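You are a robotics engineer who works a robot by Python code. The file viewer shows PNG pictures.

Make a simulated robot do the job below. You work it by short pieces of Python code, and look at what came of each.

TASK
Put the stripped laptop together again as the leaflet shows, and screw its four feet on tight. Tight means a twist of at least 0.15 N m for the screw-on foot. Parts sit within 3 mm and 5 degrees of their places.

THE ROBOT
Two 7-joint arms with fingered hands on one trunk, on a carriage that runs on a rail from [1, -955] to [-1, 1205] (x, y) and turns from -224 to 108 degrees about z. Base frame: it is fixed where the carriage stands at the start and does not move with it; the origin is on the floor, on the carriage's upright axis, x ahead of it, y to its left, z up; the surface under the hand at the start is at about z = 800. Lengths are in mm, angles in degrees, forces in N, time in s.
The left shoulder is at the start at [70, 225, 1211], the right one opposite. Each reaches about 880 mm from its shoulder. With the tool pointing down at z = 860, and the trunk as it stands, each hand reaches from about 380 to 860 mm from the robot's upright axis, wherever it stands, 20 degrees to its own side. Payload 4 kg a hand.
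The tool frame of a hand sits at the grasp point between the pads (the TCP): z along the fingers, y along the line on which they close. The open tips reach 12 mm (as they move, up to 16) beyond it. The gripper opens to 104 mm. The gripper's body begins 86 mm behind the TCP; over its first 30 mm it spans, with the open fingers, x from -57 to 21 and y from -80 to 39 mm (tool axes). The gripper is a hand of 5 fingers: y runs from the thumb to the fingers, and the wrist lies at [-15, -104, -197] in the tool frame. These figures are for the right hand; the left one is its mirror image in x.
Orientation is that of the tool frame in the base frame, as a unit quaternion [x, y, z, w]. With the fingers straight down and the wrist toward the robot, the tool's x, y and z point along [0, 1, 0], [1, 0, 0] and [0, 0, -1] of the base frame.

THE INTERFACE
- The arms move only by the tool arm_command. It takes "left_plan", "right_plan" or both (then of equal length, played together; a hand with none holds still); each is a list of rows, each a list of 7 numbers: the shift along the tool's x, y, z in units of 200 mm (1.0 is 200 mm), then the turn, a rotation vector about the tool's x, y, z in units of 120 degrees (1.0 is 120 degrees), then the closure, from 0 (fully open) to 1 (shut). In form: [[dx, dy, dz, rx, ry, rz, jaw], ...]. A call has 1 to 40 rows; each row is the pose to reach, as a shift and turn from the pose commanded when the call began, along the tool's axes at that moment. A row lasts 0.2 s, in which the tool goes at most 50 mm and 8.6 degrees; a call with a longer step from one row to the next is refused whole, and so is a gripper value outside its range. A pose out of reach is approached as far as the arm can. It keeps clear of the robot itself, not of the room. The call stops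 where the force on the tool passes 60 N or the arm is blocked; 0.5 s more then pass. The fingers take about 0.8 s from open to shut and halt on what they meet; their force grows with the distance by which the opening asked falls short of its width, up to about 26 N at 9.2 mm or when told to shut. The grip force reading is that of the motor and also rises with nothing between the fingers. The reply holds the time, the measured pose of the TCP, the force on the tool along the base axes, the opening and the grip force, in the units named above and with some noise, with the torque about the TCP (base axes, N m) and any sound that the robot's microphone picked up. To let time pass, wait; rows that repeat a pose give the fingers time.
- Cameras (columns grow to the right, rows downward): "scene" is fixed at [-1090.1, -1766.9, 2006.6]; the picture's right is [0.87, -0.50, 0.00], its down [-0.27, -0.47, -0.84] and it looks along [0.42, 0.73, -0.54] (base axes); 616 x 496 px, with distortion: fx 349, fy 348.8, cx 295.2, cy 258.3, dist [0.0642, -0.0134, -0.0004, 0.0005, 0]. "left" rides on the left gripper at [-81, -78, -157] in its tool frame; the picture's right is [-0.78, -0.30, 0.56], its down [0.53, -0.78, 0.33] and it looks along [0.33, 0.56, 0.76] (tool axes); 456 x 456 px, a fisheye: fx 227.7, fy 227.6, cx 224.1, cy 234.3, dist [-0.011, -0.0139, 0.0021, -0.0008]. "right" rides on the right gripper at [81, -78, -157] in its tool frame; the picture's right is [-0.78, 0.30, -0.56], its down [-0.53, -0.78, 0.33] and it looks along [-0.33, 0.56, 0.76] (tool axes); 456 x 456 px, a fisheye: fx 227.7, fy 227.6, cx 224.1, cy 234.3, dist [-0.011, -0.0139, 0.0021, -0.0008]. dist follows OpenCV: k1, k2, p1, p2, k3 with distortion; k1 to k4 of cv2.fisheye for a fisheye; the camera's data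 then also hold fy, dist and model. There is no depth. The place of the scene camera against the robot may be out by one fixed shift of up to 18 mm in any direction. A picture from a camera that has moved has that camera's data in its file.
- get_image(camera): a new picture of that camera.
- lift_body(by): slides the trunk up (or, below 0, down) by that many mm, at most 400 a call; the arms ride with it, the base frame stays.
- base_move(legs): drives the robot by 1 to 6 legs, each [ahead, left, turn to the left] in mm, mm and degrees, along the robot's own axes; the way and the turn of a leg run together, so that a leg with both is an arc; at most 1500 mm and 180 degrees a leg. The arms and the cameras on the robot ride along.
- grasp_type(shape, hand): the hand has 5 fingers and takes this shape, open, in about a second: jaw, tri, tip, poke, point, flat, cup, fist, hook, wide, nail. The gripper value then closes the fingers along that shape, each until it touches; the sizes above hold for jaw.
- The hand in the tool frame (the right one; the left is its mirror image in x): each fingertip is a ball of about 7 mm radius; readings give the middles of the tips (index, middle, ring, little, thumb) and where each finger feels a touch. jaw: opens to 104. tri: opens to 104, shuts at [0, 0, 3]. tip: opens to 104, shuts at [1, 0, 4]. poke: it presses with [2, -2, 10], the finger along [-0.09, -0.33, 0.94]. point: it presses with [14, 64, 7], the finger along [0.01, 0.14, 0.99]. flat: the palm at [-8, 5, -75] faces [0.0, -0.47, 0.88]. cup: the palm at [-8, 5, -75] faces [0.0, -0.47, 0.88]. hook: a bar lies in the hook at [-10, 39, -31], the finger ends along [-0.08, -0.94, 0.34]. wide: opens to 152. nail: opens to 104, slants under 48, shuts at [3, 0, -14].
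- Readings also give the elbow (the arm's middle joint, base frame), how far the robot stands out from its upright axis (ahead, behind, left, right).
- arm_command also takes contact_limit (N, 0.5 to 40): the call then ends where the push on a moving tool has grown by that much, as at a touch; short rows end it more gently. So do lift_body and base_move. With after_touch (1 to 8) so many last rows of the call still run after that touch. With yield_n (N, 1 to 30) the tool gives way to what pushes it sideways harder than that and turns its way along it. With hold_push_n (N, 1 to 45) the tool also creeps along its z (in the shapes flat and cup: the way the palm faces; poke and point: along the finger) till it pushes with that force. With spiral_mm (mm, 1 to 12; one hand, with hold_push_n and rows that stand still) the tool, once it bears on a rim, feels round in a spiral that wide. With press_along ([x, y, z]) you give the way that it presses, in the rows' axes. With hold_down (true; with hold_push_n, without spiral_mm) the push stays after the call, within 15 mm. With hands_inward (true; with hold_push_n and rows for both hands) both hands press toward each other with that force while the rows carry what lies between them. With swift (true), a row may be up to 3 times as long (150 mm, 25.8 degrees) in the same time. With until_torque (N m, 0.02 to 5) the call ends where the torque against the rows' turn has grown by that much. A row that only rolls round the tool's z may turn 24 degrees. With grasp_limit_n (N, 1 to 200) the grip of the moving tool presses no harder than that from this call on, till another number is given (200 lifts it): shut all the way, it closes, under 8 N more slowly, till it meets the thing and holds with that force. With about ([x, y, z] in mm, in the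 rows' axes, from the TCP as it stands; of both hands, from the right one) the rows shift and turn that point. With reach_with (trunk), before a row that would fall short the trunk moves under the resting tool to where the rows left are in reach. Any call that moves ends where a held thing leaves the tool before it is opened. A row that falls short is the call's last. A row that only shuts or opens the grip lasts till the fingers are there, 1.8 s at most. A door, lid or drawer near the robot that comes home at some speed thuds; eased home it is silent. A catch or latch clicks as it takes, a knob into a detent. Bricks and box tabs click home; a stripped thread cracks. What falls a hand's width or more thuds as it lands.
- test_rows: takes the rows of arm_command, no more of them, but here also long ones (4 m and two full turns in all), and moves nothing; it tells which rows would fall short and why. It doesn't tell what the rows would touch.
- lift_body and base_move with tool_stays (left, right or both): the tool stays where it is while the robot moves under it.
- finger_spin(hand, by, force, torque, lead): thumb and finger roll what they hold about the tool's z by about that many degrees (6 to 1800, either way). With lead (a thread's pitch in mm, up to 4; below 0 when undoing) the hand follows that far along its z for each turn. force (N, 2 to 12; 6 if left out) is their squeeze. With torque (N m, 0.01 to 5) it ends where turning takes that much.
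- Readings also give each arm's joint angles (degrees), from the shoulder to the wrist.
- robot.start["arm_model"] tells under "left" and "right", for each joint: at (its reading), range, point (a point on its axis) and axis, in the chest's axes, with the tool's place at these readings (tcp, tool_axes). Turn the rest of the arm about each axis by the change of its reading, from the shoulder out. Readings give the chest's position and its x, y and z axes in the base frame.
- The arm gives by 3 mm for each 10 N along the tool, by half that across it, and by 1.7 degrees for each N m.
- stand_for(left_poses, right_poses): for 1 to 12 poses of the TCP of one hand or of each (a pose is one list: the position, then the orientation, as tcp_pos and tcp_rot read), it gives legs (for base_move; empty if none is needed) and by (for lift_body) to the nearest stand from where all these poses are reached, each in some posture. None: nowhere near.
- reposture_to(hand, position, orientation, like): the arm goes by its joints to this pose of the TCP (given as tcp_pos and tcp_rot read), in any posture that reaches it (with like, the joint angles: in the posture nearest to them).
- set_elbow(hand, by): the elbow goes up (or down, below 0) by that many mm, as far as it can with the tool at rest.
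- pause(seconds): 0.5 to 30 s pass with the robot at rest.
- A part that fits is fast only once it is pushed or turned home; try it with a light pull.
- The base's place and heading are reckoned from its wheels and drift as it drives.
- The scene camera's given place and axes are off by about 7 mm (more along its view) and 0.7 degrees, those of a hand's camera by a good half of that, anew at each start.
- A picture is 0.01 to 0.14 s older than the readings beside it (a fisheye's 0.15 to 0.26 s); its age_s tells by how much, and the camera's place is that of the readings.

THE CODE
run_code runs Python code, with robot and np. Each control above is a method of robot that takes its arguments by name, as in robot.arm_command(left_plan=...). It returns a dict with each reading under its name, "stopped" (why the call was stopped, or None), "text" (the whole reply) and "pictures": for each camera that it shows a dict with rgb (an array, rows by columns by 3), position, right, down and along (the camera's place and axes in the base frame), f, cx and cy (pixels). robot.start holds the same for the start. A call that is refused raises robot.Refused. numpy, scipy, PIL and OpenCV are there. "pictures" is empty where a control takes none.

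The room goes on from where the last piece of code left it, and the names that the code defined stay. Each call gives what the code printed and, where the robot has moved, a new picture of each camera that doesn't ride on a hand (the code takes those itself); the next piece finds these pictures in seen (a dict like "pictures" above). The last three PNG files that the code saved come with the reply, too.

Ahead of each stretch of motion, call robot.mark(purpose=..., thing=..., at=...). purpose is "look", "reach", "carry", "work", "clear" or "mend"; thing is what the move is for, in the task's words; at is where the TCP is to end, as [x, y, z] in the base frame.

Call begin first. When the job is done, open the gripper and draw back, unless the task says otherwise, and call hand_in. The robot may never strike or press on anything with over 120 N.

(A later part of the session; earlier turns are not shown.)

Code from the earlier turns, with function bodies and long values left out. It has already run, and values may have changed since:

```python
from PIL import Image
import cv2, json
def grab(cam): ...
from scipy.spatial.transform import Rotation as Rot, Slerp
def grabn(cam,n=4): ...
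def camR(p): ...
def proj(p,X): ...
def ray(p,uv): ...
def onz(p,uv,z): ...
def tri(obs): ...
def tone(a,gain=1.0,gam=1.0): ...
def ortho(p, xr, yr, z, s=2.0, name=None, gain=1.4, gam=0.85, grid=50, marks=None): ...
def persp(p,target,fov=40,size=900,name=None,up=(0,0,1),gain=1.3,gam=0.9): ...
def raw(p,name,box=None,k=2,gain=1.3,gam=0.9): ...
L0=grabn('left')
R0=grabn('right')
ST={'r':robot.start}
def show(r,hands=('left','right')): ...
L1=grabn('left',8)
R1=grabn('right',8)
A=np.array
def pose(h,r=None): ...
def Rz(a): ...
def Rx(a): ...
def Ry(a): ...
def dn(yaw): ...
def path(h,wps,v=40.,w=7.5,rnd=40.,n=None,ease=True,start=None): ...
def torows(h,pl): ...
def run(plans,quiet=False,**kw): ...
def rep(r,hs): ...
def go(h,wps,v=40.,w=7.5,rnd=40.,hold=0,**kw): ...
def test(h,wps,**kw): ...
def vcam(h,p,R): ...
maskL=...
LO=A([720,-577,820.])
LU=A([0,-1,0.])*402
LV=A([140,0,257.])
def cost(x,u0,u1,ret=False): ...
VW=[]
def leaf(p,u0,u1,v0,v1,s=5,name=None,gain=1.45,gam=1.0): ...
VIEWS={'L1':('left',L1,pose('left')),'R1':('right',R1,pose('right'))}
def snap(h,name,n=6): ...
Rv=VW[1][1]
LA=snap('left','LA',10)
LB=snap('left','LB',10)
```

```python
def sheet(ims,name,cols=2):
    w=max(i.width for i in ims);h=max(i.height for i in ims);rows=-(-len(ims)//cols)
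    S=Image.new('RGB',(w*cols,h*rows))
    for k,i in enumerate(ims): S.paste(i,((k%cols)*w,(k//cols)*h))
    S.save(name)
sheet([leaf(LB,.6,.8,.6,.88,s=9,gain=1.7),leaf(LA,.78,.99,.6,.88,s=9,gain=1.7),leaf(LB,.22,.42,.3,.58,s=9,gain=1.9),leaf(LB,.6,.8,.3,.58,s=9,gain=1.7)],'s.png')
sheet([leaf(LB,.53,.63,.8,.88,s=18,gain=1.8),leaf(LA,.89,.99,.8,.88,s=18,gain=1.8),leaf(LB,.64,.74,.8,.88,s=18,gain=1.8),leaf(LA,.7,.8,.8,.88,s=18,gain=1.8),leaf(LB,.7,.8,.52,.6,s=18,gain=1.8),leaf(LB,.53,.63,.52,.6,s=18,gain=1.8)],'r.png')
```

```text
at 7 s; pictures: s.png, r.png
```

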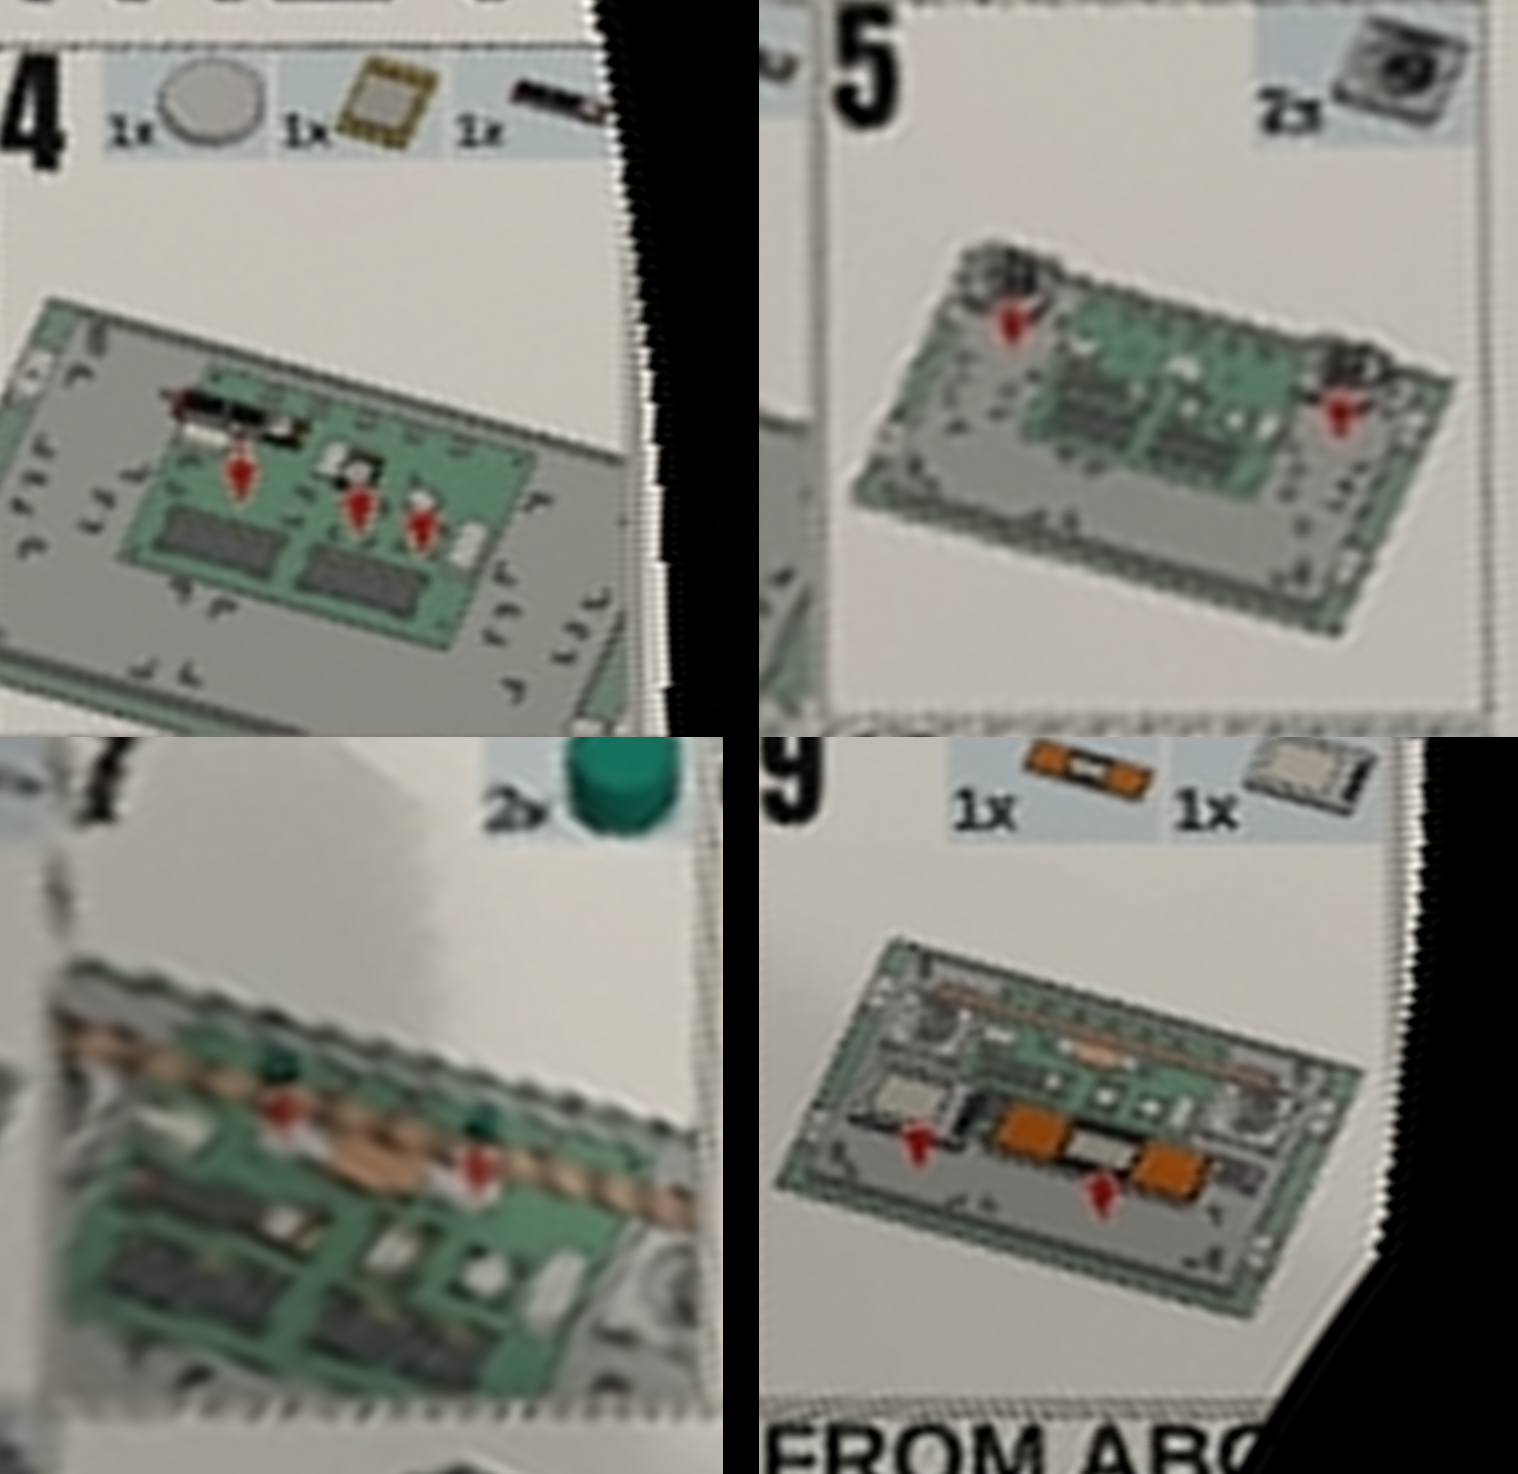

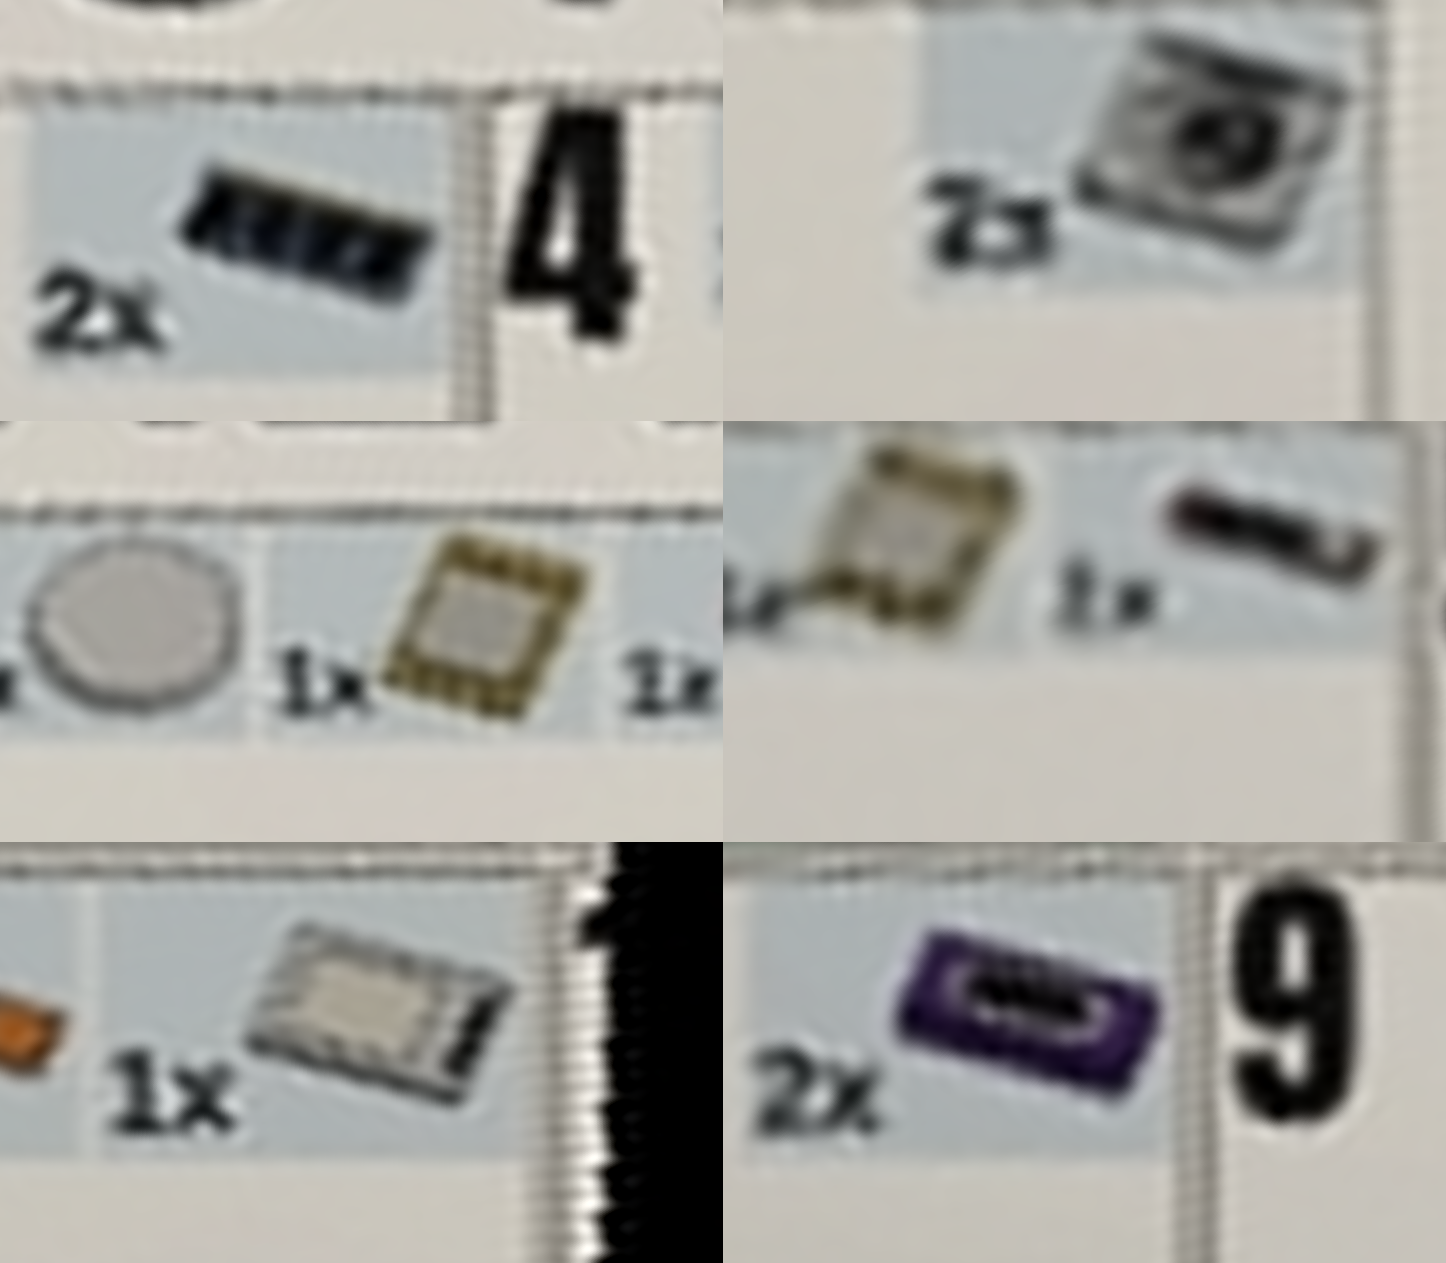

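```python
for i in range(5):
    p=grab('left');print(p['position'],p['along'],p['right'])
AM=robot.start['arm_model']
def fk(h,q,full=False):
    m=AM[h];R=np.eye(3);t=np.zeros(3);pts=[];axs=[]
    for i in range(7):
        a=A(m['axis'][i]);c=A(m['point'][i]);pts.append(R@c+t);axs.append(R@a)
        Ri=Rot.from_rotvec(a/np.linalg.norm(a)*np.radians(q[i]-m['at'][i])).as_matrix()
        t=R@(c-Ri@c)+t;R=R@Ri
    p=R@A(m['tcp'])+t;M=R@A(m['tool_axes']).T
    return (p,M,A(pts),A(axs)) if full else (p,M)
def chest(r=None):
    r=r or ST['r'];return A(r['chest position'],float),A(r['chest axes'],float).T
cp,cM=chest()
for h in('left','right'):
    p,M=fk(h,ST['r'][h+'_joint angles']);print(cp+cM@p,pose(h)[0],np.degrees((Rot.from_matrix(cM@M).inv()*pose(h)[1]).magnitude()))
print(ST['r']['text'])
```

```text
[ 641.3 -844.3 1064.1] [ 0.5686  0.7624 -0.3088] [ 0.1893 -0.4867 -0.8528]
[ 641.3 -844.3 1064.1] [ 0.5686  0.7624 -0.3088] [ 0.1893 -0.4867 -0.8528]
[ 641.3 -844.3 1064.1] [ 0.5686  0.7624 -0.3088] [ 0.1893 -0.4867 -0.8528]
[ 641.3 -844.3 1064.1] [ 0.5686  0.7624 -0.3088] [ 0.1893 -0.4867 -0.8528]
[ 641.3 -844.3 1064.1] [ 0.5686  0.7624 -0.3088] [ 0.1893 -0.4867 -0.8528]
[ 721.7998949  -685.76503769  990.77891994] [ 720.7 -686.2  989.3] 0.06304544854922162
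[  405.50232974 -1067.44727448  1040.87504527] [  405.8 -1067.6  1040.4] 0.09047945045596147
clock: 7.2
left_tcp_pos: [720.7, -686.2, 989.3]
left_tcp_rot: [0.554, 0.786, 0.273, -0.019]
left_wrist_force: [-1.0, 0.0, -1.0]
left_torque: [-0.02, 0.04, -0.02]
left_finger_gap: 103.7
left_grasp_force: 0.0
left_shape: jaw
left_fingertips: [[-6.1, 58.1, 3.3], [11.3, 59.6, 4.3], [28.1, 59.9, -0.2], [42.7, 56.1, -18.7], [0.2, -59.5, 2.6]]
left_joint angles: [82.6, -15.3, -96.8, 42.7, 24.6, -89.5, 77.5]
left_elbow: [391.7, -522.7, 1169.0]
right_tcp_pos: [405.8, -1067.6, 1040.4]
right_tcp_rot: [0.715, 0.699, -0.001, -0.001]
right_wrist_force: [0.6, 0.2, -1.0]
right_torque: [0.04, -0.01, 0.0]
right_finger_gap: 103.4
right_grasp_force: 0.1
right_shape: jaw
right_fingertips: [[6.1, 57.5, 2.8], [-11.0, 59.0, 3.6], [-28.7, 59.5, -0.4], [-43.0, 57.2, -19.4], [-0.1, -59.4, 1.2]]
right_joint angles: [-4.0, 145.8, -33.4, 128.3, 35.3, 0.5, 98.4]
right_elbow: [97.9, -1059.6, 1484.3]
left joints allow a turn about the tool's z of: [100.0, -10.0]
trunk travel left (down, up): [-706.0, 234.0]
robot x, y, heading: [1.3, -633.5, -1.4]
stands out: [788.0, 228.0, 2059.0, 545.0]
chest position: [1.3, -631.5, 1212.6]
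chest axes: [[0.9998, -0.0205, 0.0], [0.0205, 0.9998, 0.0], [0.0, 0.0, 1.0]]
at 7 s; pictures: none, as the robot has not moved
```

```python
VIEWS['L0']=('left',L0,pose('left',robot.start));VIEWS['R0']=('right',R0,pose('right',robot.start))
sheet([ortho(p,(340,660),(-880,-400),830,s=1.6) for p in (L1,LA,R1,R0)],'s.png')
sheet([ortho(p,(330,650),(-520,-80),830,s=1.7) for p in (L1,LA,L0,R0)],'l.png')
```

```text
at 7 s; pictures: s.png, l.png
```

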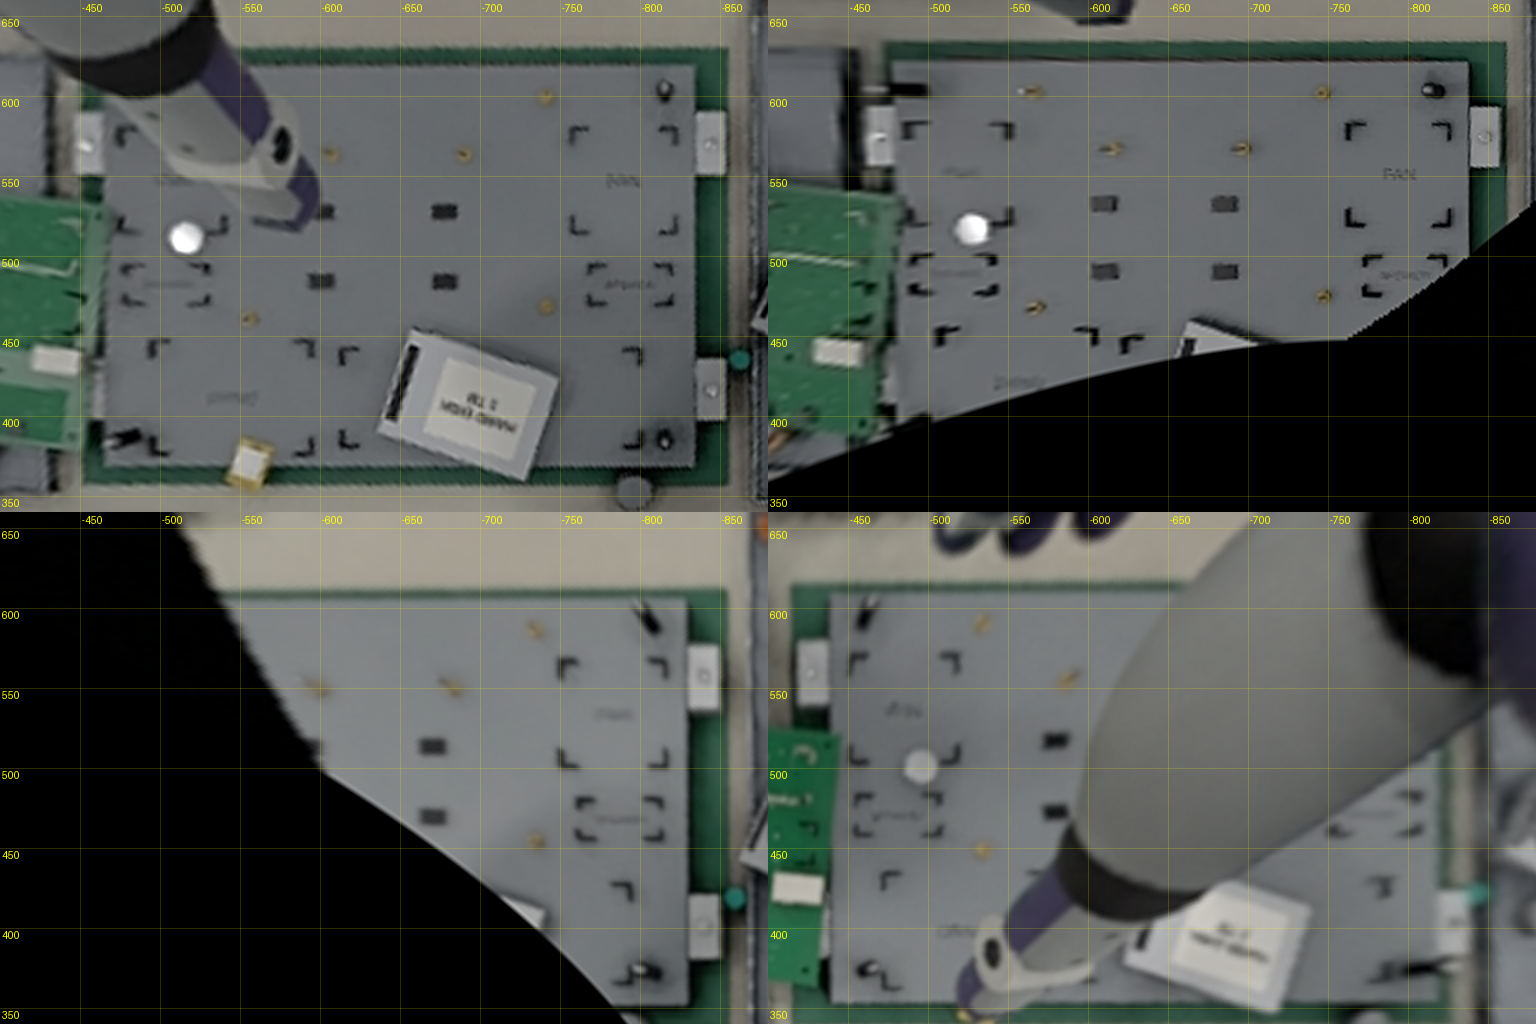

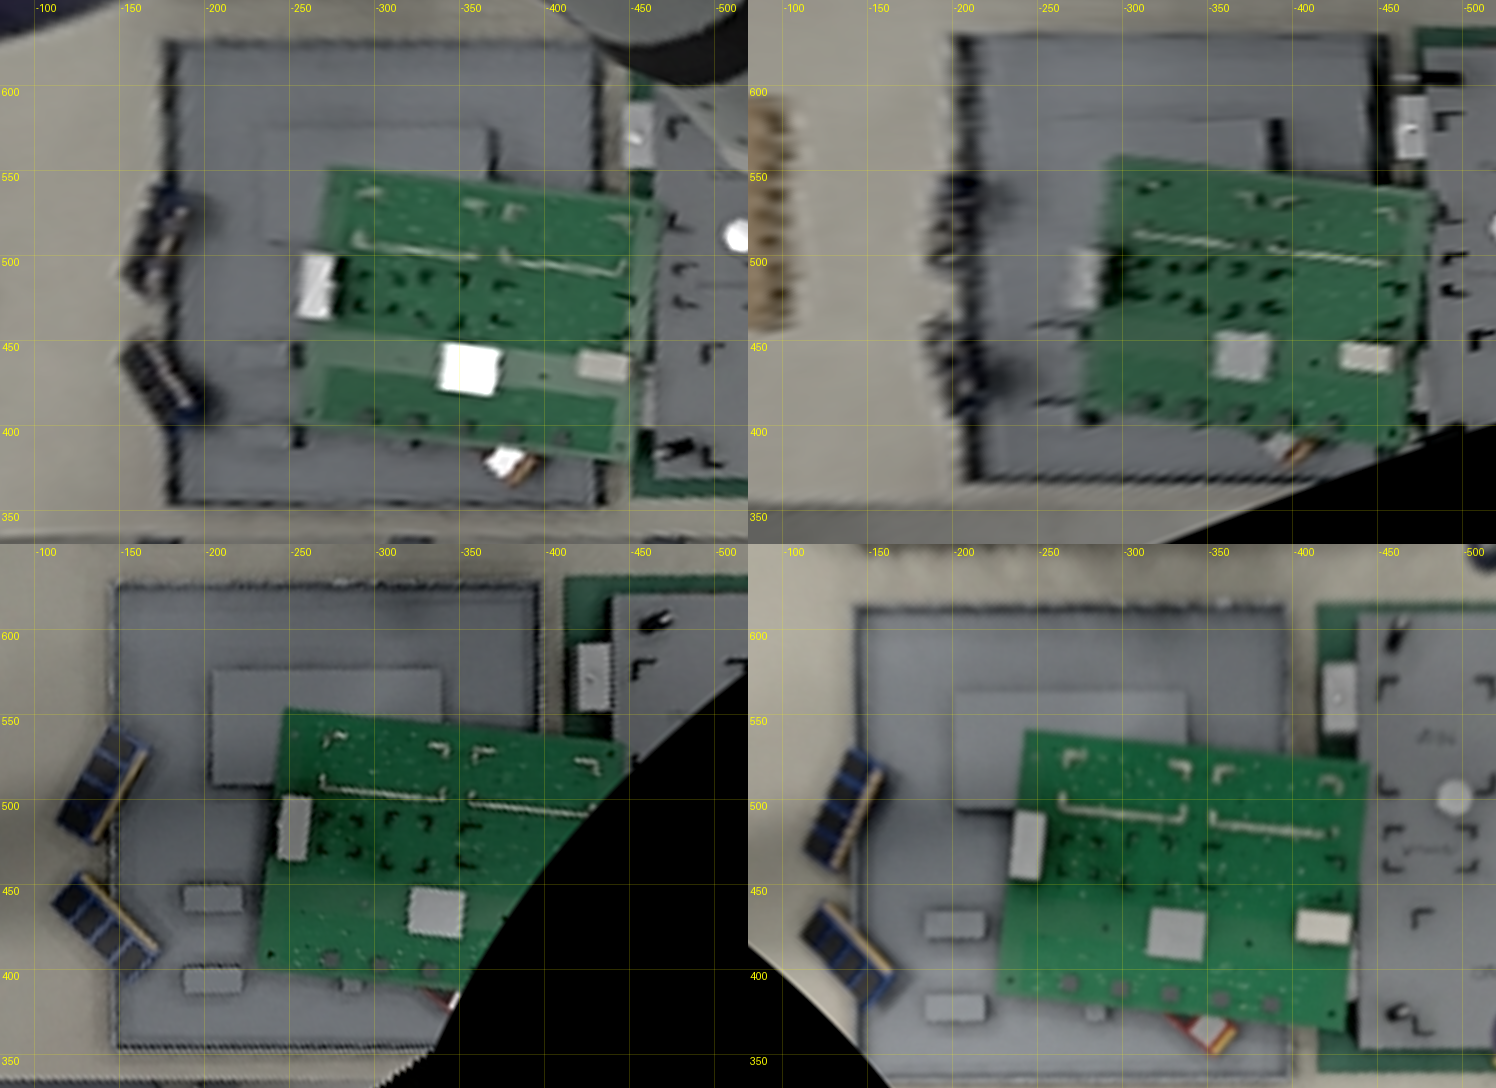

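```python
CAL={'left':np.zeros(6),'right':np.zeros(6),'base0':np.zeros(3)}
def fixp(h,p,cal=None,old=False):
    cal=cal or CAL;c=cal[h];M=camR(p)
    pos=p['position']+M.T@c[3:];M=Rot.from_rotvec(np.radians(c[:3])).as_matrix()@M
    if old:
        b=cal['base0'];Z=Rz(b[2]).as_matrix();o=A([450,-400,0.]);pos=Z@(pos-o)+o+A([b[0],b[1],0]);M=M@Z.T
    q=dict(p);q.update(position=pos,right=M[0],down=M[1],along=M[2]);return q
def V(n,cal=None):
    h,p,_=VIEWS[n];return fixp(h,p,cal,n in('L0','R0'))
maskR=maskL.copy();maskR[:,0]=456-maskR[:,0]
MASK={'left':maskL,'right':maskR}
def visible(n,q,X,m=6):
    uv=proj(q,X)
    if not(4<uv[0]<451 and 4<uv[1]<451) or np.hypot(uv[0]-q['cx'],uv[1]-q['cy'])>232: return False
    return cv2.pointPolygonTest(MASK[VIEWS[n][0]],(float(uv[0]),float(uv[1])),True)<-m
def gray(n):
    p=VIEWS[n][1]
    if 'g' not in p: p['g']=np.asarray(p['rgb'],np.float32).mean(2)
    return p['g']
def patch(n,q,X,e1,e2,hs,s):
    g=(np.arange(-int(hs*s),int(hs*s)+1))/s
    uv=proj(q,X+g[None,:,None]*e1+g[:,None,None]*e2).astype(np.float32)
    return cv2.remap(gray(n),uv[...,0],uv[...,1],cv2.INTER_CUBIC)
def peak(c):
    j,i=np.unravel_index(np.argmax(c),c.shape)
    if not(0<i<c.shape[1]-1 and 0<j<c.shape[0]-1): return None
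    dx=.5*(c[j,i-1]-c[j,i+1])/(c[j,i-1]-2*c[j,i]+c[j,i+1]);dy=.5*(c[j-1,i]-c[j+1,i])/(c[j-1,i]-2*c[j,i]+c[j+1,i])
    return i+dx,j+dy,c[j,i]
EX,EY,EZ=np.eye(3)
def match(X,ref,others,e1=EX,e2=EY,hs=12,sw=8,s=2.,thr=.8,Q=None,blur=1.2):
    Q=Q or {n:V(n) for n in [ref]+list(others)}
    if not visible(ref,Q[ref],X,12): return []
    T=cv2.GaussianBlur(patch(ref,Q[ref],X,e1,e2,hs,s),(0,0),blur*s)
    if T.std()<2.5: return []
    obs=[(ref,proj(Q[ref],X))]
    for n in others:
        if n==ref or not visible(n,Q[n],X,12): continue
        I=cv2.GaussianBlur(patch(n,Q[n],X,e1,e2,hs+sw,s),(0,0),blur*s)
        pk=peak(cv2.matchTemplate(I,T,cv2.TM_CCOEFF_NORMED))
        if pk is None or pk[2]<thr: continue
        o=int((hs+sw)*s)-int(hs*s)
        obs.append((n,proj(Q[n],X+(pk[0]-o)/s*e1+(pk[1]-o)/s*e2)))
    return obs if len(obs)>1 else []
from scipy.sparse import lil_matrix
def BA(tracks,extra=None,verbose=True):
    names=sorted({n for X,o in tracks for n,_ in o})
    idx={n:[(k,uv) for k,(X,o) in enumerate(tracks) for m,uv in o if m==n] for n in names}
    I={n:A([k for k,_ in idx[n]]) for n in names};U={n:A([uv for _,uv in idx[n]]) for n in names}
    NP=15+6*len(names)
    def unpack(x): return {'left':x[:6],'right':x[6:12],'base0':x[12:15]},x[NP:].reshape(-1,3)
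    pri=np.r_[[.3]*3,[2.5]*3,[.3]*3,[2.5]*3,8,8,.6,np.tile([.03,.03,.03,.2,.2,.2],len(names))]
    def f(x):
        cal,Xs=unpack(x);out=[]
        for j,n in enumerate(names):
            h=VIEWS[n][0];c=dict(cal);c[h]=cal[h]+x[15+6*j:21+6*j]
            out.append((proj(V(n,c),Xs[I[n]])-U[n]).ravel()/.25)
        return np.concatenate(out+[x[:NP]/pri])
    x0=np.r_[CAL['left'],CAL['right'],CAL['base0'],np.zeros(NP-15),A([X for X,_ in tracks]).ravel()]
    m=len(f(x0));S=lil_matrix((m,len(x0)),dtype=int);r0=0
    for j,n in enumerate(names):
        for k in I[n]:
            S[r0:r0+2,:15]=1;S[r0:r0+2,15+6*j:21+6*j]=1;S[r0:r0+2,NP+3*k:NP+3*k+3]=1;r0+=2
    for k in range(NP): S[r0+k,k]=1
    from scipy.optimize._numdiff import approx_derivative, group_columns
    from scipy.sparse import diags, identity
    from scipy.sparse.linalg import spsolve
    S=S.tocsr();grp=group_columns(S);x=x0.copy()
    for it in range(14):
        r=f(x);J=approx_derivative(f,x,method='2-point',abs_step=1e-4,sparsity=(S,grp))
        e=np.repeat(np.hypot(r[:r0:2],r[1:r0:2]),2);c=6 if it<4 else 2.
        w=np.r_[1/(1+(e/c)**2),np.ones(NP)]
        H=(J.T@diags(w)@J+1e-5*identity(len(x))).tocsc();x=x-spsolve(H,J.T@(w*r))
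    cal,Xs=unpack(x);r=f(x)
    cov=np.linalg.inv(H.toarray())[:15,:15]
    if verbose:
        r1=0
        for n in names:
            e=r[r1:r1+2*len(I[n])].reshape(-1,2)*.25;r1+=2*len(I[n]);print(n,len(e),round(float(np.median(np.hypot(*e.T))),2),end=' | ')
        print();print({k:np.round(v,2) for k,v in cal.items()});print('sd',np.round(np.sqrt(np.diag(cov)),2))
    return cal,Xs
eu=LU/np.linalg.norm(LU);ev=LV/np.linalg.norm(LV)
def leaftracks(sw):
    Q={n:V(n) for n in VIEWS};T=[]
    for u in np.linspace(.06,.94,12):
        for v in np.linspace(.08,.94,8):
            X=LO+u*LU+v*LV;o=match(X,'LA',['LB','L1','R1','R0'],eu,ev,hs=18,sw=sw,s=1.5,Q=Q,thr=.85,blur=1.8)
            if o: T.append((tri([(Q[n],uv) for n,uv in o])[0],o))
    return T
TL=leaftracks(14);print(len(TL))
def flattracks(ref,others,xr,yr,z,sw=10,N=50,hs=13,thr=.85):
    Q={n:V(n) for n in [ref]+others}
    g=cv2.GaussianBlur(A(ortho(Q[ref],xr,yr,z,s=1,grid=0).convert('L')),(0,0),1.5)
    c=cv2.goodFeaturesToTrack(g,N,.01,14,blockSize=9)[:,0];T=[]
    for u,v in c:
        X=A([xr[1]-v-.5,yr[1]-u-.5,z]);o=match(X,ref,others,hs=hs,sw=sw,Q=Q,thr=thr)
        if o: T.append((tri([(Q[n],uv) for n,uv in o])[0],o))
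    return T
TB=flattracks('L1',['LA','LB','R1','R0','L0'],(350,630),(-850,-440),812,sw=14)
TR=flattracks('R1',['L1'],(340,700),(-1050,-860),812,sw=20,N=25)
TM=flattracks('R0',['L0','L1'],(370,560),(-450,-200),812,sw=20,N=25,thr=.8)
print(len(TB),len(TR),len(TM))
cal,Xs=BA(TL+TB+TR+TM)
n=len(TL);print(np.round(Xs[n:n+len(TB)]))
```

```text
76
29 24 23
L0 18 0.11 | L1 146 0.09 | LA 91 0.13 | LB 53 0.14 | R0 41 0.09 | R1 68 0.09 | 
{'left': array([ 0.4 , -0.03, -0.29, -4.01,  2.62, -3.16]), 'right': array([-0.05,  0.03, -0.07,  1.43,  2.41,  9.39]), 'base0': array([-2.35,  4.15,  0.02])}
sd [0.06 0.1  0.11 1.15 1.77 1.13 0.14 0.11 0.09 1.78 1.79 1.27 1.28 1.91
 0.09]
[[ 544. -832.  812.]
 [ 431. -832.  812.]
 [ 349. -719.  820.]
 [ 500. -505.  815.]
 [ 591. -832.  813.]
 [ 383. -832.  812.]
 [ 523. -672.  812.]
 [ 403. -686.  821.]
 [ 509. -493.  815.]
 [ 543. -441.  812.]
 [ 475. -662.  814.]
 [ 375. -470.  815.]
 [ 359. -827.  813.]
 [ 477. -591.  813.]
 [ 485. -512.  814.]
 [ 366. -482.  815.]
 [ 397. -668.  821.]
 [ 465. -512.  814.]
 [ 427. -476.  815.]
 [ 465. -814.  816.]
 [ 413. -739.  821.]
 [ 359. -730.  820.]
 [ 429. -442.  814.]
 [ 510. -455.  814.]
 [ 484. -459.  815.]
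 [ 395. -698.  821.]
 [ 614. -827.  815.]
 [ 358. -447.  814.]
 [ 382. -716.  821.]]
at 7 s; pictures: none, as the robot has not moved
```

```python
CAL.update(cal)
print(np.round(Xs[-len(TM):]));print(np.round(Xs[n+len(TB):-len(TM)]))
sheet([ortho(V(p),(330,650),(-520,-80),812,s=1.7) for p in ('L1','LA','L0','R0')],'l.png')
sheet([persp(V('LB'),(470,-350,812),fov=32,size=700,gain=1.8),persp(V('LA'),(470,-350,812),fov=30,size=700,gain=1.8),persp(V('L0'),(800,-330,830),fov=55,size=700,gain=2.2),persp(V('LB'),(750,-400,820),fov=40,size=700,gain=2.2)],'s.png')
```

```text
[[ 430. -432.  824.]
 [ 433. -407.  823.]
 [ 457. -249.  823.]
 [ 490. -253.  823.]
 [ 543. -441.  811.]
 [ 551. -425.  810.]
 [ 494. -234.  823.]
 [ 523. -339.  817.]
 [ 414. -318.  818.]
 [ 411. -346.  817.]
 [ 436. -320.  818.]
 [ 433. -347.  817.]
 [ 503. -271.  816.]
 [ 531. -267.  815.]
 [ 491. -359.  817.]
 [ 493. -335.  817.]
 [ 522. -358.  817.]
 [ 483. -420.  819.]
 [ 423. -212.  811.]
 [ 451. -233.  824.]
 [ 541. -332.  817.]
 [ 545. -243.  812.]
 [ 536. -421.  808.]]
[[  378.  -928.   817.]
 [  383.  -951.   816.]
 [  565.  -967.   822.]
 [  591.  -967.   822.]
 [  565. -1019.   821.]
 [  590. -1020.   822.]
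 [  527. -1034.   820.]
 [  556.  -957.   820.]
 [  425.  -924.   816.]
 [  472.  -977.   813.]
 [  456.  -872.   819.]
 [  573.  -993.   822.]
 [  452.  -987.   813.]
 [  555. -1030.   821.]
 [  496.  -892.   821.]
 [  476. -1043.   821.]
 [  476.  -953.   817.]
 [  576.  -979.   821.]
 [  599. -1031.   823.]
 [  514.  -976.   815.]
 [  601.  -907.   819.]
 [  600.  -955.   821.]
 [  571. -1007.   822.]
 [  688.  -873.   810.]]
at 7 s; pictures: l.png, s.png
```

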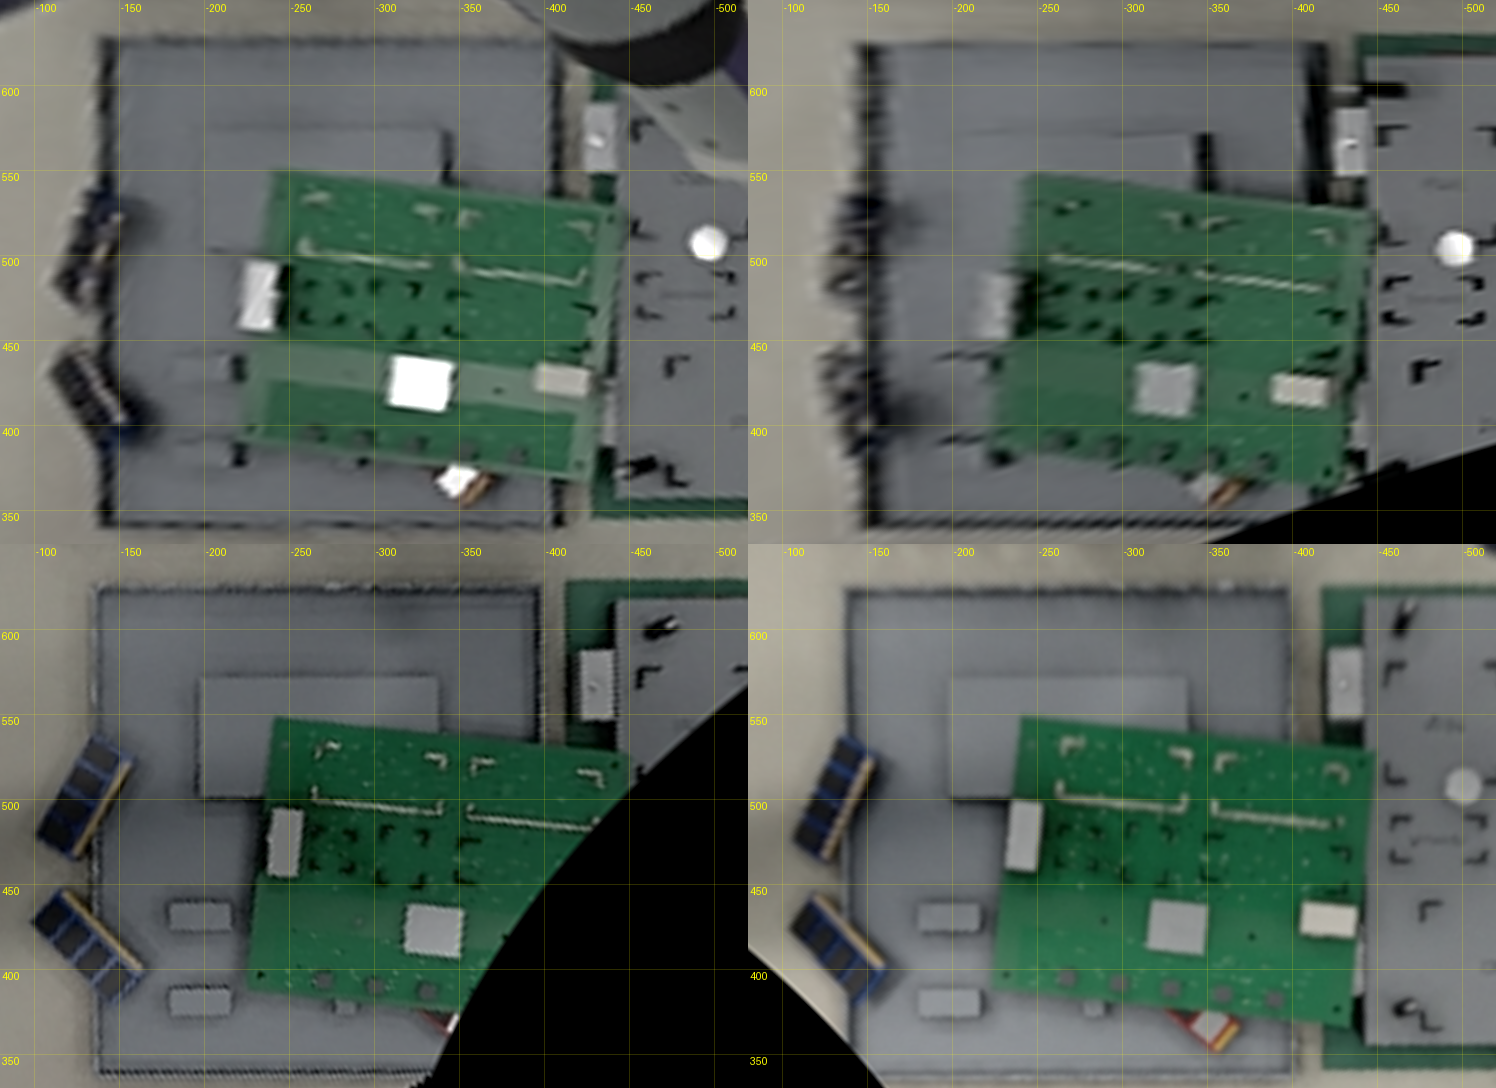

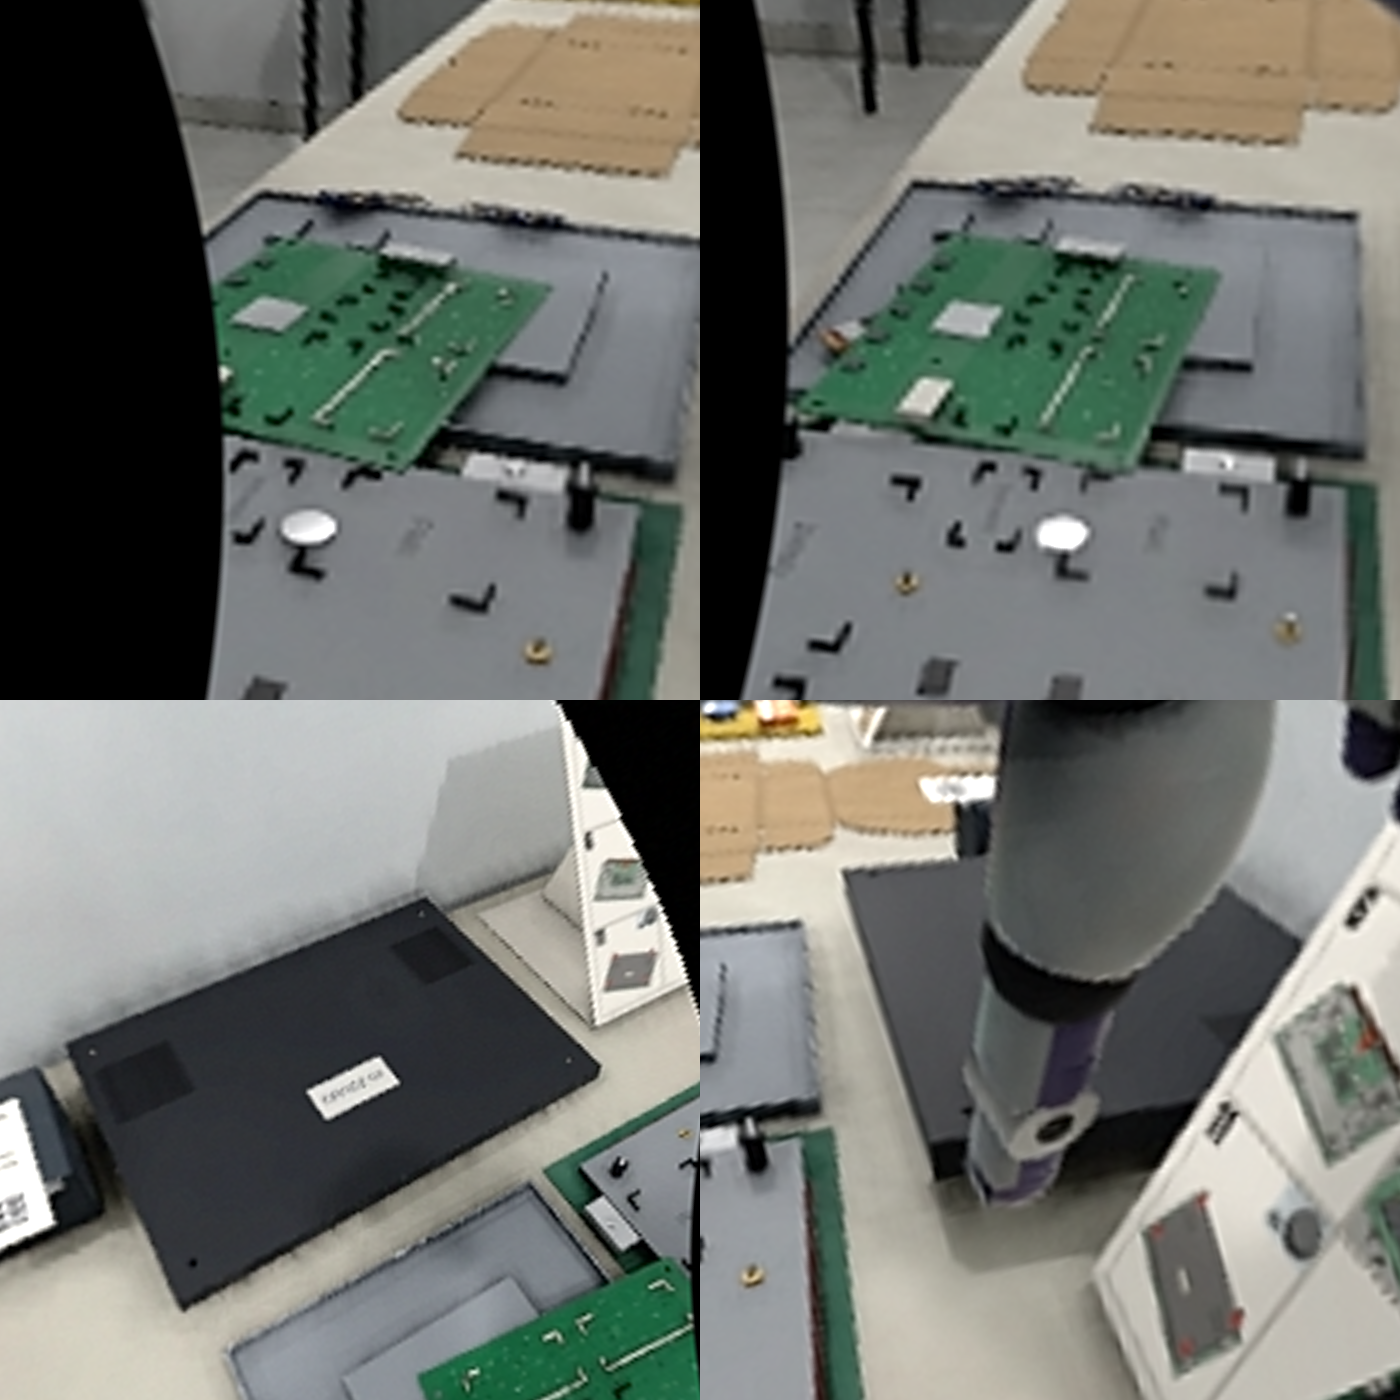

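```python
def tst(h,wps,step=1):
    pl=[(A(p,float),R,0.) for p,R in wps]
    r=robot.test_rows(**{h+'_plan':torows(h,pl)});return r['text'].split('\n')[0]
def arc(p0,y0,p1,y1,n):
    return [(A(p0)+(A(p1)-A(p0))*k/n,dn(y0+(y1-y0)*k/n)) for k in range(1,n+1)]
pre=[((560,-480,980),dn(5)),((424,-332,900),dn(-5)),((424,-332,815),dn(-5)),((424,-332,880),dn(-5))]
print(tst('left',pre))
print(tst('left',pre+arc((424,-332,880),-5,(562,-637,880),-180,12)+[((562,-637,818),dn(-180))]))
print(tst('left',pre+arc((424,-332,880),-5,(562,-637,880),180,12)+[((562,-637,818),dn(180))]))
pre2=[((560,-480,980),dn(5))]+arc((560,-480,980),5,(424,-332,900),-185,12)+[((424,-332,815),dn(-185)),((424,-332,880),dn(-185))]
print(tst('left',pre2+arc((424,-332,880),-185,(562,-637,880),0,12)+[((562,-637,818),dn(0))]))
pre2=[((560,-480,980),dn(5))]+arc((560,-480,980),5,(424,-332,900),175,12)+[((424,-332,815),dn(175)),((424,-332,880),dn(175))]
print(tst('left',pre2+arc((424,-332,880),175,(562,-637,880),0,12)+[((562,-637,818),dn(0))]))
```

```text
every row is in reach
left hand would fall short: row 15, 16, 17 (row 15: the arm would meet the robot's body; short by 8.0 mm and 98.0 degrees; the last pose is in reach with the trunk moved by -50.0 mm; with reach_with the robot looks for a place from which the rows are in reach)
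left hand would fall short: row 11, 12, 13, 14, 15, 16, 17 (row 11: joint 6, 7 at its end (1 is at the shoulder); short by 4.0 mm and 3.0 degrees; the last pose is in reach with the trunk moved by -50.0 mm; with reach_with the robot looks for a place from which the rows are in reach)
left hand would fall short: row 12, 13, 14, 15, 16, 17 (row 12: the arm would meet the robot's body; short by 6.0 mm and 103.0 degrees; another posture of the arm reaches the last pose; with reach_with the robot looks for a place from which the rows are in reach)
left hand would fall short: row 9, 10, 11, 12, 13, 14, 15, 16, 17, 18, 19, 20 (row 9: joint 6, 7 at its end (1 is at the shoulder); short by 15.0 mm and 12.0 degrees; another posture of the arm reaches the last pose; with reach_with the robot looks for a place from which the rows are in reach)
at 7 s; pictures: scene
```

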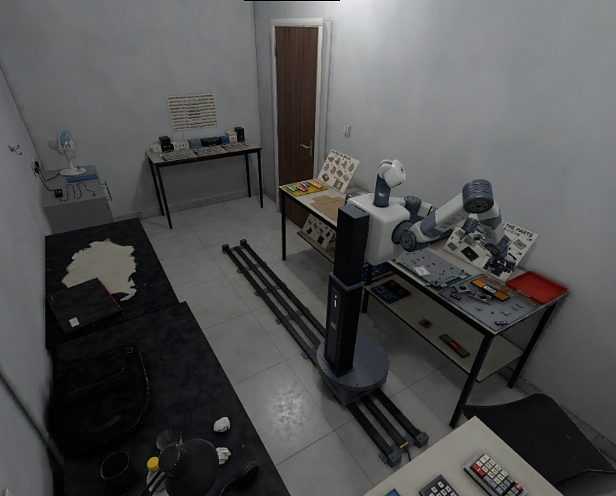

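```python
AMn={h:dict(a=A(AM[h]['axis'])/np.linalg.norm(AM[h]['axis'],axis=1)[:,None],c=A(AM[h]['point']),at=A(AM[h]['at']),tcp=A(AM[h]['tcp']),T=A(AM[h]['tool_axes']).T,rg=A(AM[h]['range'])) for h in AM}
def rodr(a,t):
    K=A([[0,-a[2],a[1]],[a[2],0,-a[0]],[-a[1],a[0],0]]);return np.eye(3)+np.sin(t)*K+(1-np.cos(t))*K@K
def fkj(h,q):
    m=AMn[h];R=np.eye(3);t=np.zeros(3);pts=np.zeros((7,3));axs=np.zeros((7,3))
    for i in range(7):
        pts[i]=R@m['c'][i]+t;axs[i]=R@m['a'][i];Ri=rodr(m['a'][i],np.radians(q[i]-m['at'][i]))
        t=R@(m['c'][i]-Ri@m['c'][i])+t;R=R@Ri
    return R@m['tcp']+t,R@m['T'],pts,axs
def ik(h,p,R,q0,dz=0,it=60,mid=0.02,base=None):
    cp,cM=base or chest();cp=cp+A([0,0,dz]);pt=cM.T@(A(p)-cp);Mt=cM.T@R.as_matrix()
    q=A(q0,float);rg=AMn[h]['rg'];c=rg.mean(1);hw=(rg[:,1]-rg[:,0])/2
    for k in range(it):
        pp,M,pts,axs=fkj(h,q)
        e=np.r_[pt-pp,200*cv2.Rodrigues(Mt@M.T)[0].ravel()]
        J=np.vstack([np.cross(axs,pp-pts).T,200*axs.T])
        Ji=J.T@np.linalg.inv(J@J.T+25*np.eye(6))
        u=(q-c)/hw;g=-mid*10*u**5 if k<it-10 else 0*u
        dq=Ji@e+(np.eye(7)-np.linalg.pinv(J)@J)@g
        dq*=min(1,.3/(np.abs(dq).max()+1e-9))
        q=np.clip(q+np.degrees(dq),rg[:,0]+1,rg[:,1]-1)
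    return q,np.linalg.norm(e),cp+cM@pts[3]
for dz in (0,-100,-200):
    print('dz',dz)
    for P_ in ((424,-332,815),(562,-637,820)):
        q0,e,_=ik('left',P_,dn(-30),ST['r']['left_joint angles'],dz)
        for sg in(1,-1):
            q=q0
            for y in range(-30,sg*241,sg*15):
                q,e,el=ik('left',P_,dn(y),q,dz,it=30)
                if e>2: break
                if y%45==0 and (sg<0 or y>-30): print(P_,y,np.round(q).astype(int),np.round(el))
```

```text
dz 0
(424, -332, 815) 0 [ 29  77 -66 127  19 -53  74] [ 136.  -83. 1132.]
(424, -332, 815) 45 [ 25  60 -58 127  15 -96 105] [ 171. -125. 1048.]
(424, -332, 815) -45 [ 42  81 -77 116  73 -27  -8] [ 135.  -76. 1162.]
(424, -332, 815) -90 [ 35  71 -58 101 108 -59 -77] [ 165.  -95. 1114.]
(424, -332, 815) -135 [  49   59  -67   90  105  -88 -110] [ 231. -130. 1092.]
(424, -332, 815) -180 [  69   51  -95   89  101  -98 -141] [ 295. -161. 1130.]
(424, -332, 815) -225 [  81   45 -113   99   86  -98 -167] [ 328. -184. 1165.]
(562, -637, 820) 0 [ 51  18 -75  94  19 -81  73] [ 338. -325. 1011.]
(562, -637, 820) 45 [  56    5  -78   79   21 -106  111] [ 359. -402. 1024.]
(562, -637, 820) 90 [  68   -7  -91   53   55 -111  151] [ 386. -473. 1089.]
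(562, -637, 820) -45 [ 56  27 -78  92  46 -52  24] [ 340. -275. 1044.]
(562, -637, 820) -90 [ 57  22 -70  74  86 -61 -49] [ 353. -305. 1043.]
(562, -637, 820) -135 [  65    6  -72   45   99  -88 -101] [ 386. -395. 1072.]
dz -100
(424, -332, 815) 0 [ 47  85 -69 137  37 -60  68] [ 125.  -72. 1083.]
(424, -332, 815) 45 [  55   67  -74  136   34 -102  111] [ 206. -104. 1031.]
(424, -332, 815) 90 [  87   54 -106  123   67 -111  162] [ 296. -149. 1097.]
(424, -332, 815) -45 [ 52  88 -71 125  84 -38  -9] [ 109.  -69. 1100.]
(424, -332, 815) -90 [ 47  77 -58 109 113 -66 -69] [ 157.  -82. 1057.]
(424, -332, 815) -135 [  61   64  -69   98  113  -94 -102] [ 229. -113. 1039.]
(424, -332, 815) -180 [  84   55  -99   97  110 -104 -136] [ 291. -145. 1087.]
(424, -332, 815) -225 [  95   49 -114  107   96 -105 -166] [ 318. -169. 1125.]
(562, -637, 820) 0 [ 72  21 -85 102  36 -86  81] [ 386. -309. 1012.]
(562, -637, 820) 45 [  87    7 -103   87   59 -100  128] [ 416. -395. 1092.]
(562, -637, 820) 90 [  92   -6 -113   63   89 -105  158] [ 411. -469. 1118.]
(562, -637, 820) -45 [ 69  30 -79 100  56 -60  28] [ 364. -262. 1005.]
(562, -637, 820) -90 [ 67  25 -70  82  91 -66 -41] [ 371. -288.  993.]
(562, -637, 820) -135 [ 73  11 -75  56 107 -91 -91] [ 401. -367. 1021.]
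(562, -637, 820) -180 [  81   -6  -90   32  108 -112 -138] [ 407. -469. 1059.]
dz -200
(424, -332, 815) 0 [ 66  88 -66 141  58 -70  59] [ 115.  -70. 1007.]
(424, -332, 815) 45 [  88   70  -87  140   56 -106  111] [ 218.  -99. 1008.]
(424, -332, 815) 90 [ 115   52 -120  126   85 -109  160] [ 285. -154. 1099.]
(424, -332, 815) -45 [ 68  91 -69 128  96 -53  -9] [  95.  -68. 1016.]
(424, -332, 815) -90 [ 63  80 -60 111 119 -76 -61] [156. -78. 986.]
(424, -332, 815) -135 [  78   67  -74  100  123 -101  -96] [ 233. -107.  985.]
(424, -332, 815) -180 [ 100   56 -103  100  121 -111 -133] [ 285. -141. 1042.]
(424, -332, 815) -225 [ 109   50 -115  110  107 -113 -167] [ 303. -164. 1082.]
(562, -637, 820) 0 [ 92  22 -91 104  55 -85  85] [ 401. -306. 1023.]
(562, -637, 820) 45 [ 106    6 -109   90   77  -96  128] [ 405. -399. 1100.]
(562, -637, 820) 90 [ 108   -7 -117   65  104 -106  154] [ 397. -472. 1105.]
(562, -637, 820) -45 [ 83  31 -80 102  68 -65  29] [ 379. -258.  977.]
(562, -637, 820) -90 [ 77  26 -70  84  97 -72 -35] [ 387. -284.  950.]
(562, -637, 820) -135 [ 83  13 -75  59 114 -96 -85] [ 411. -360.  977.]
at 7 s; pictures: none, as the robot has not moved
```

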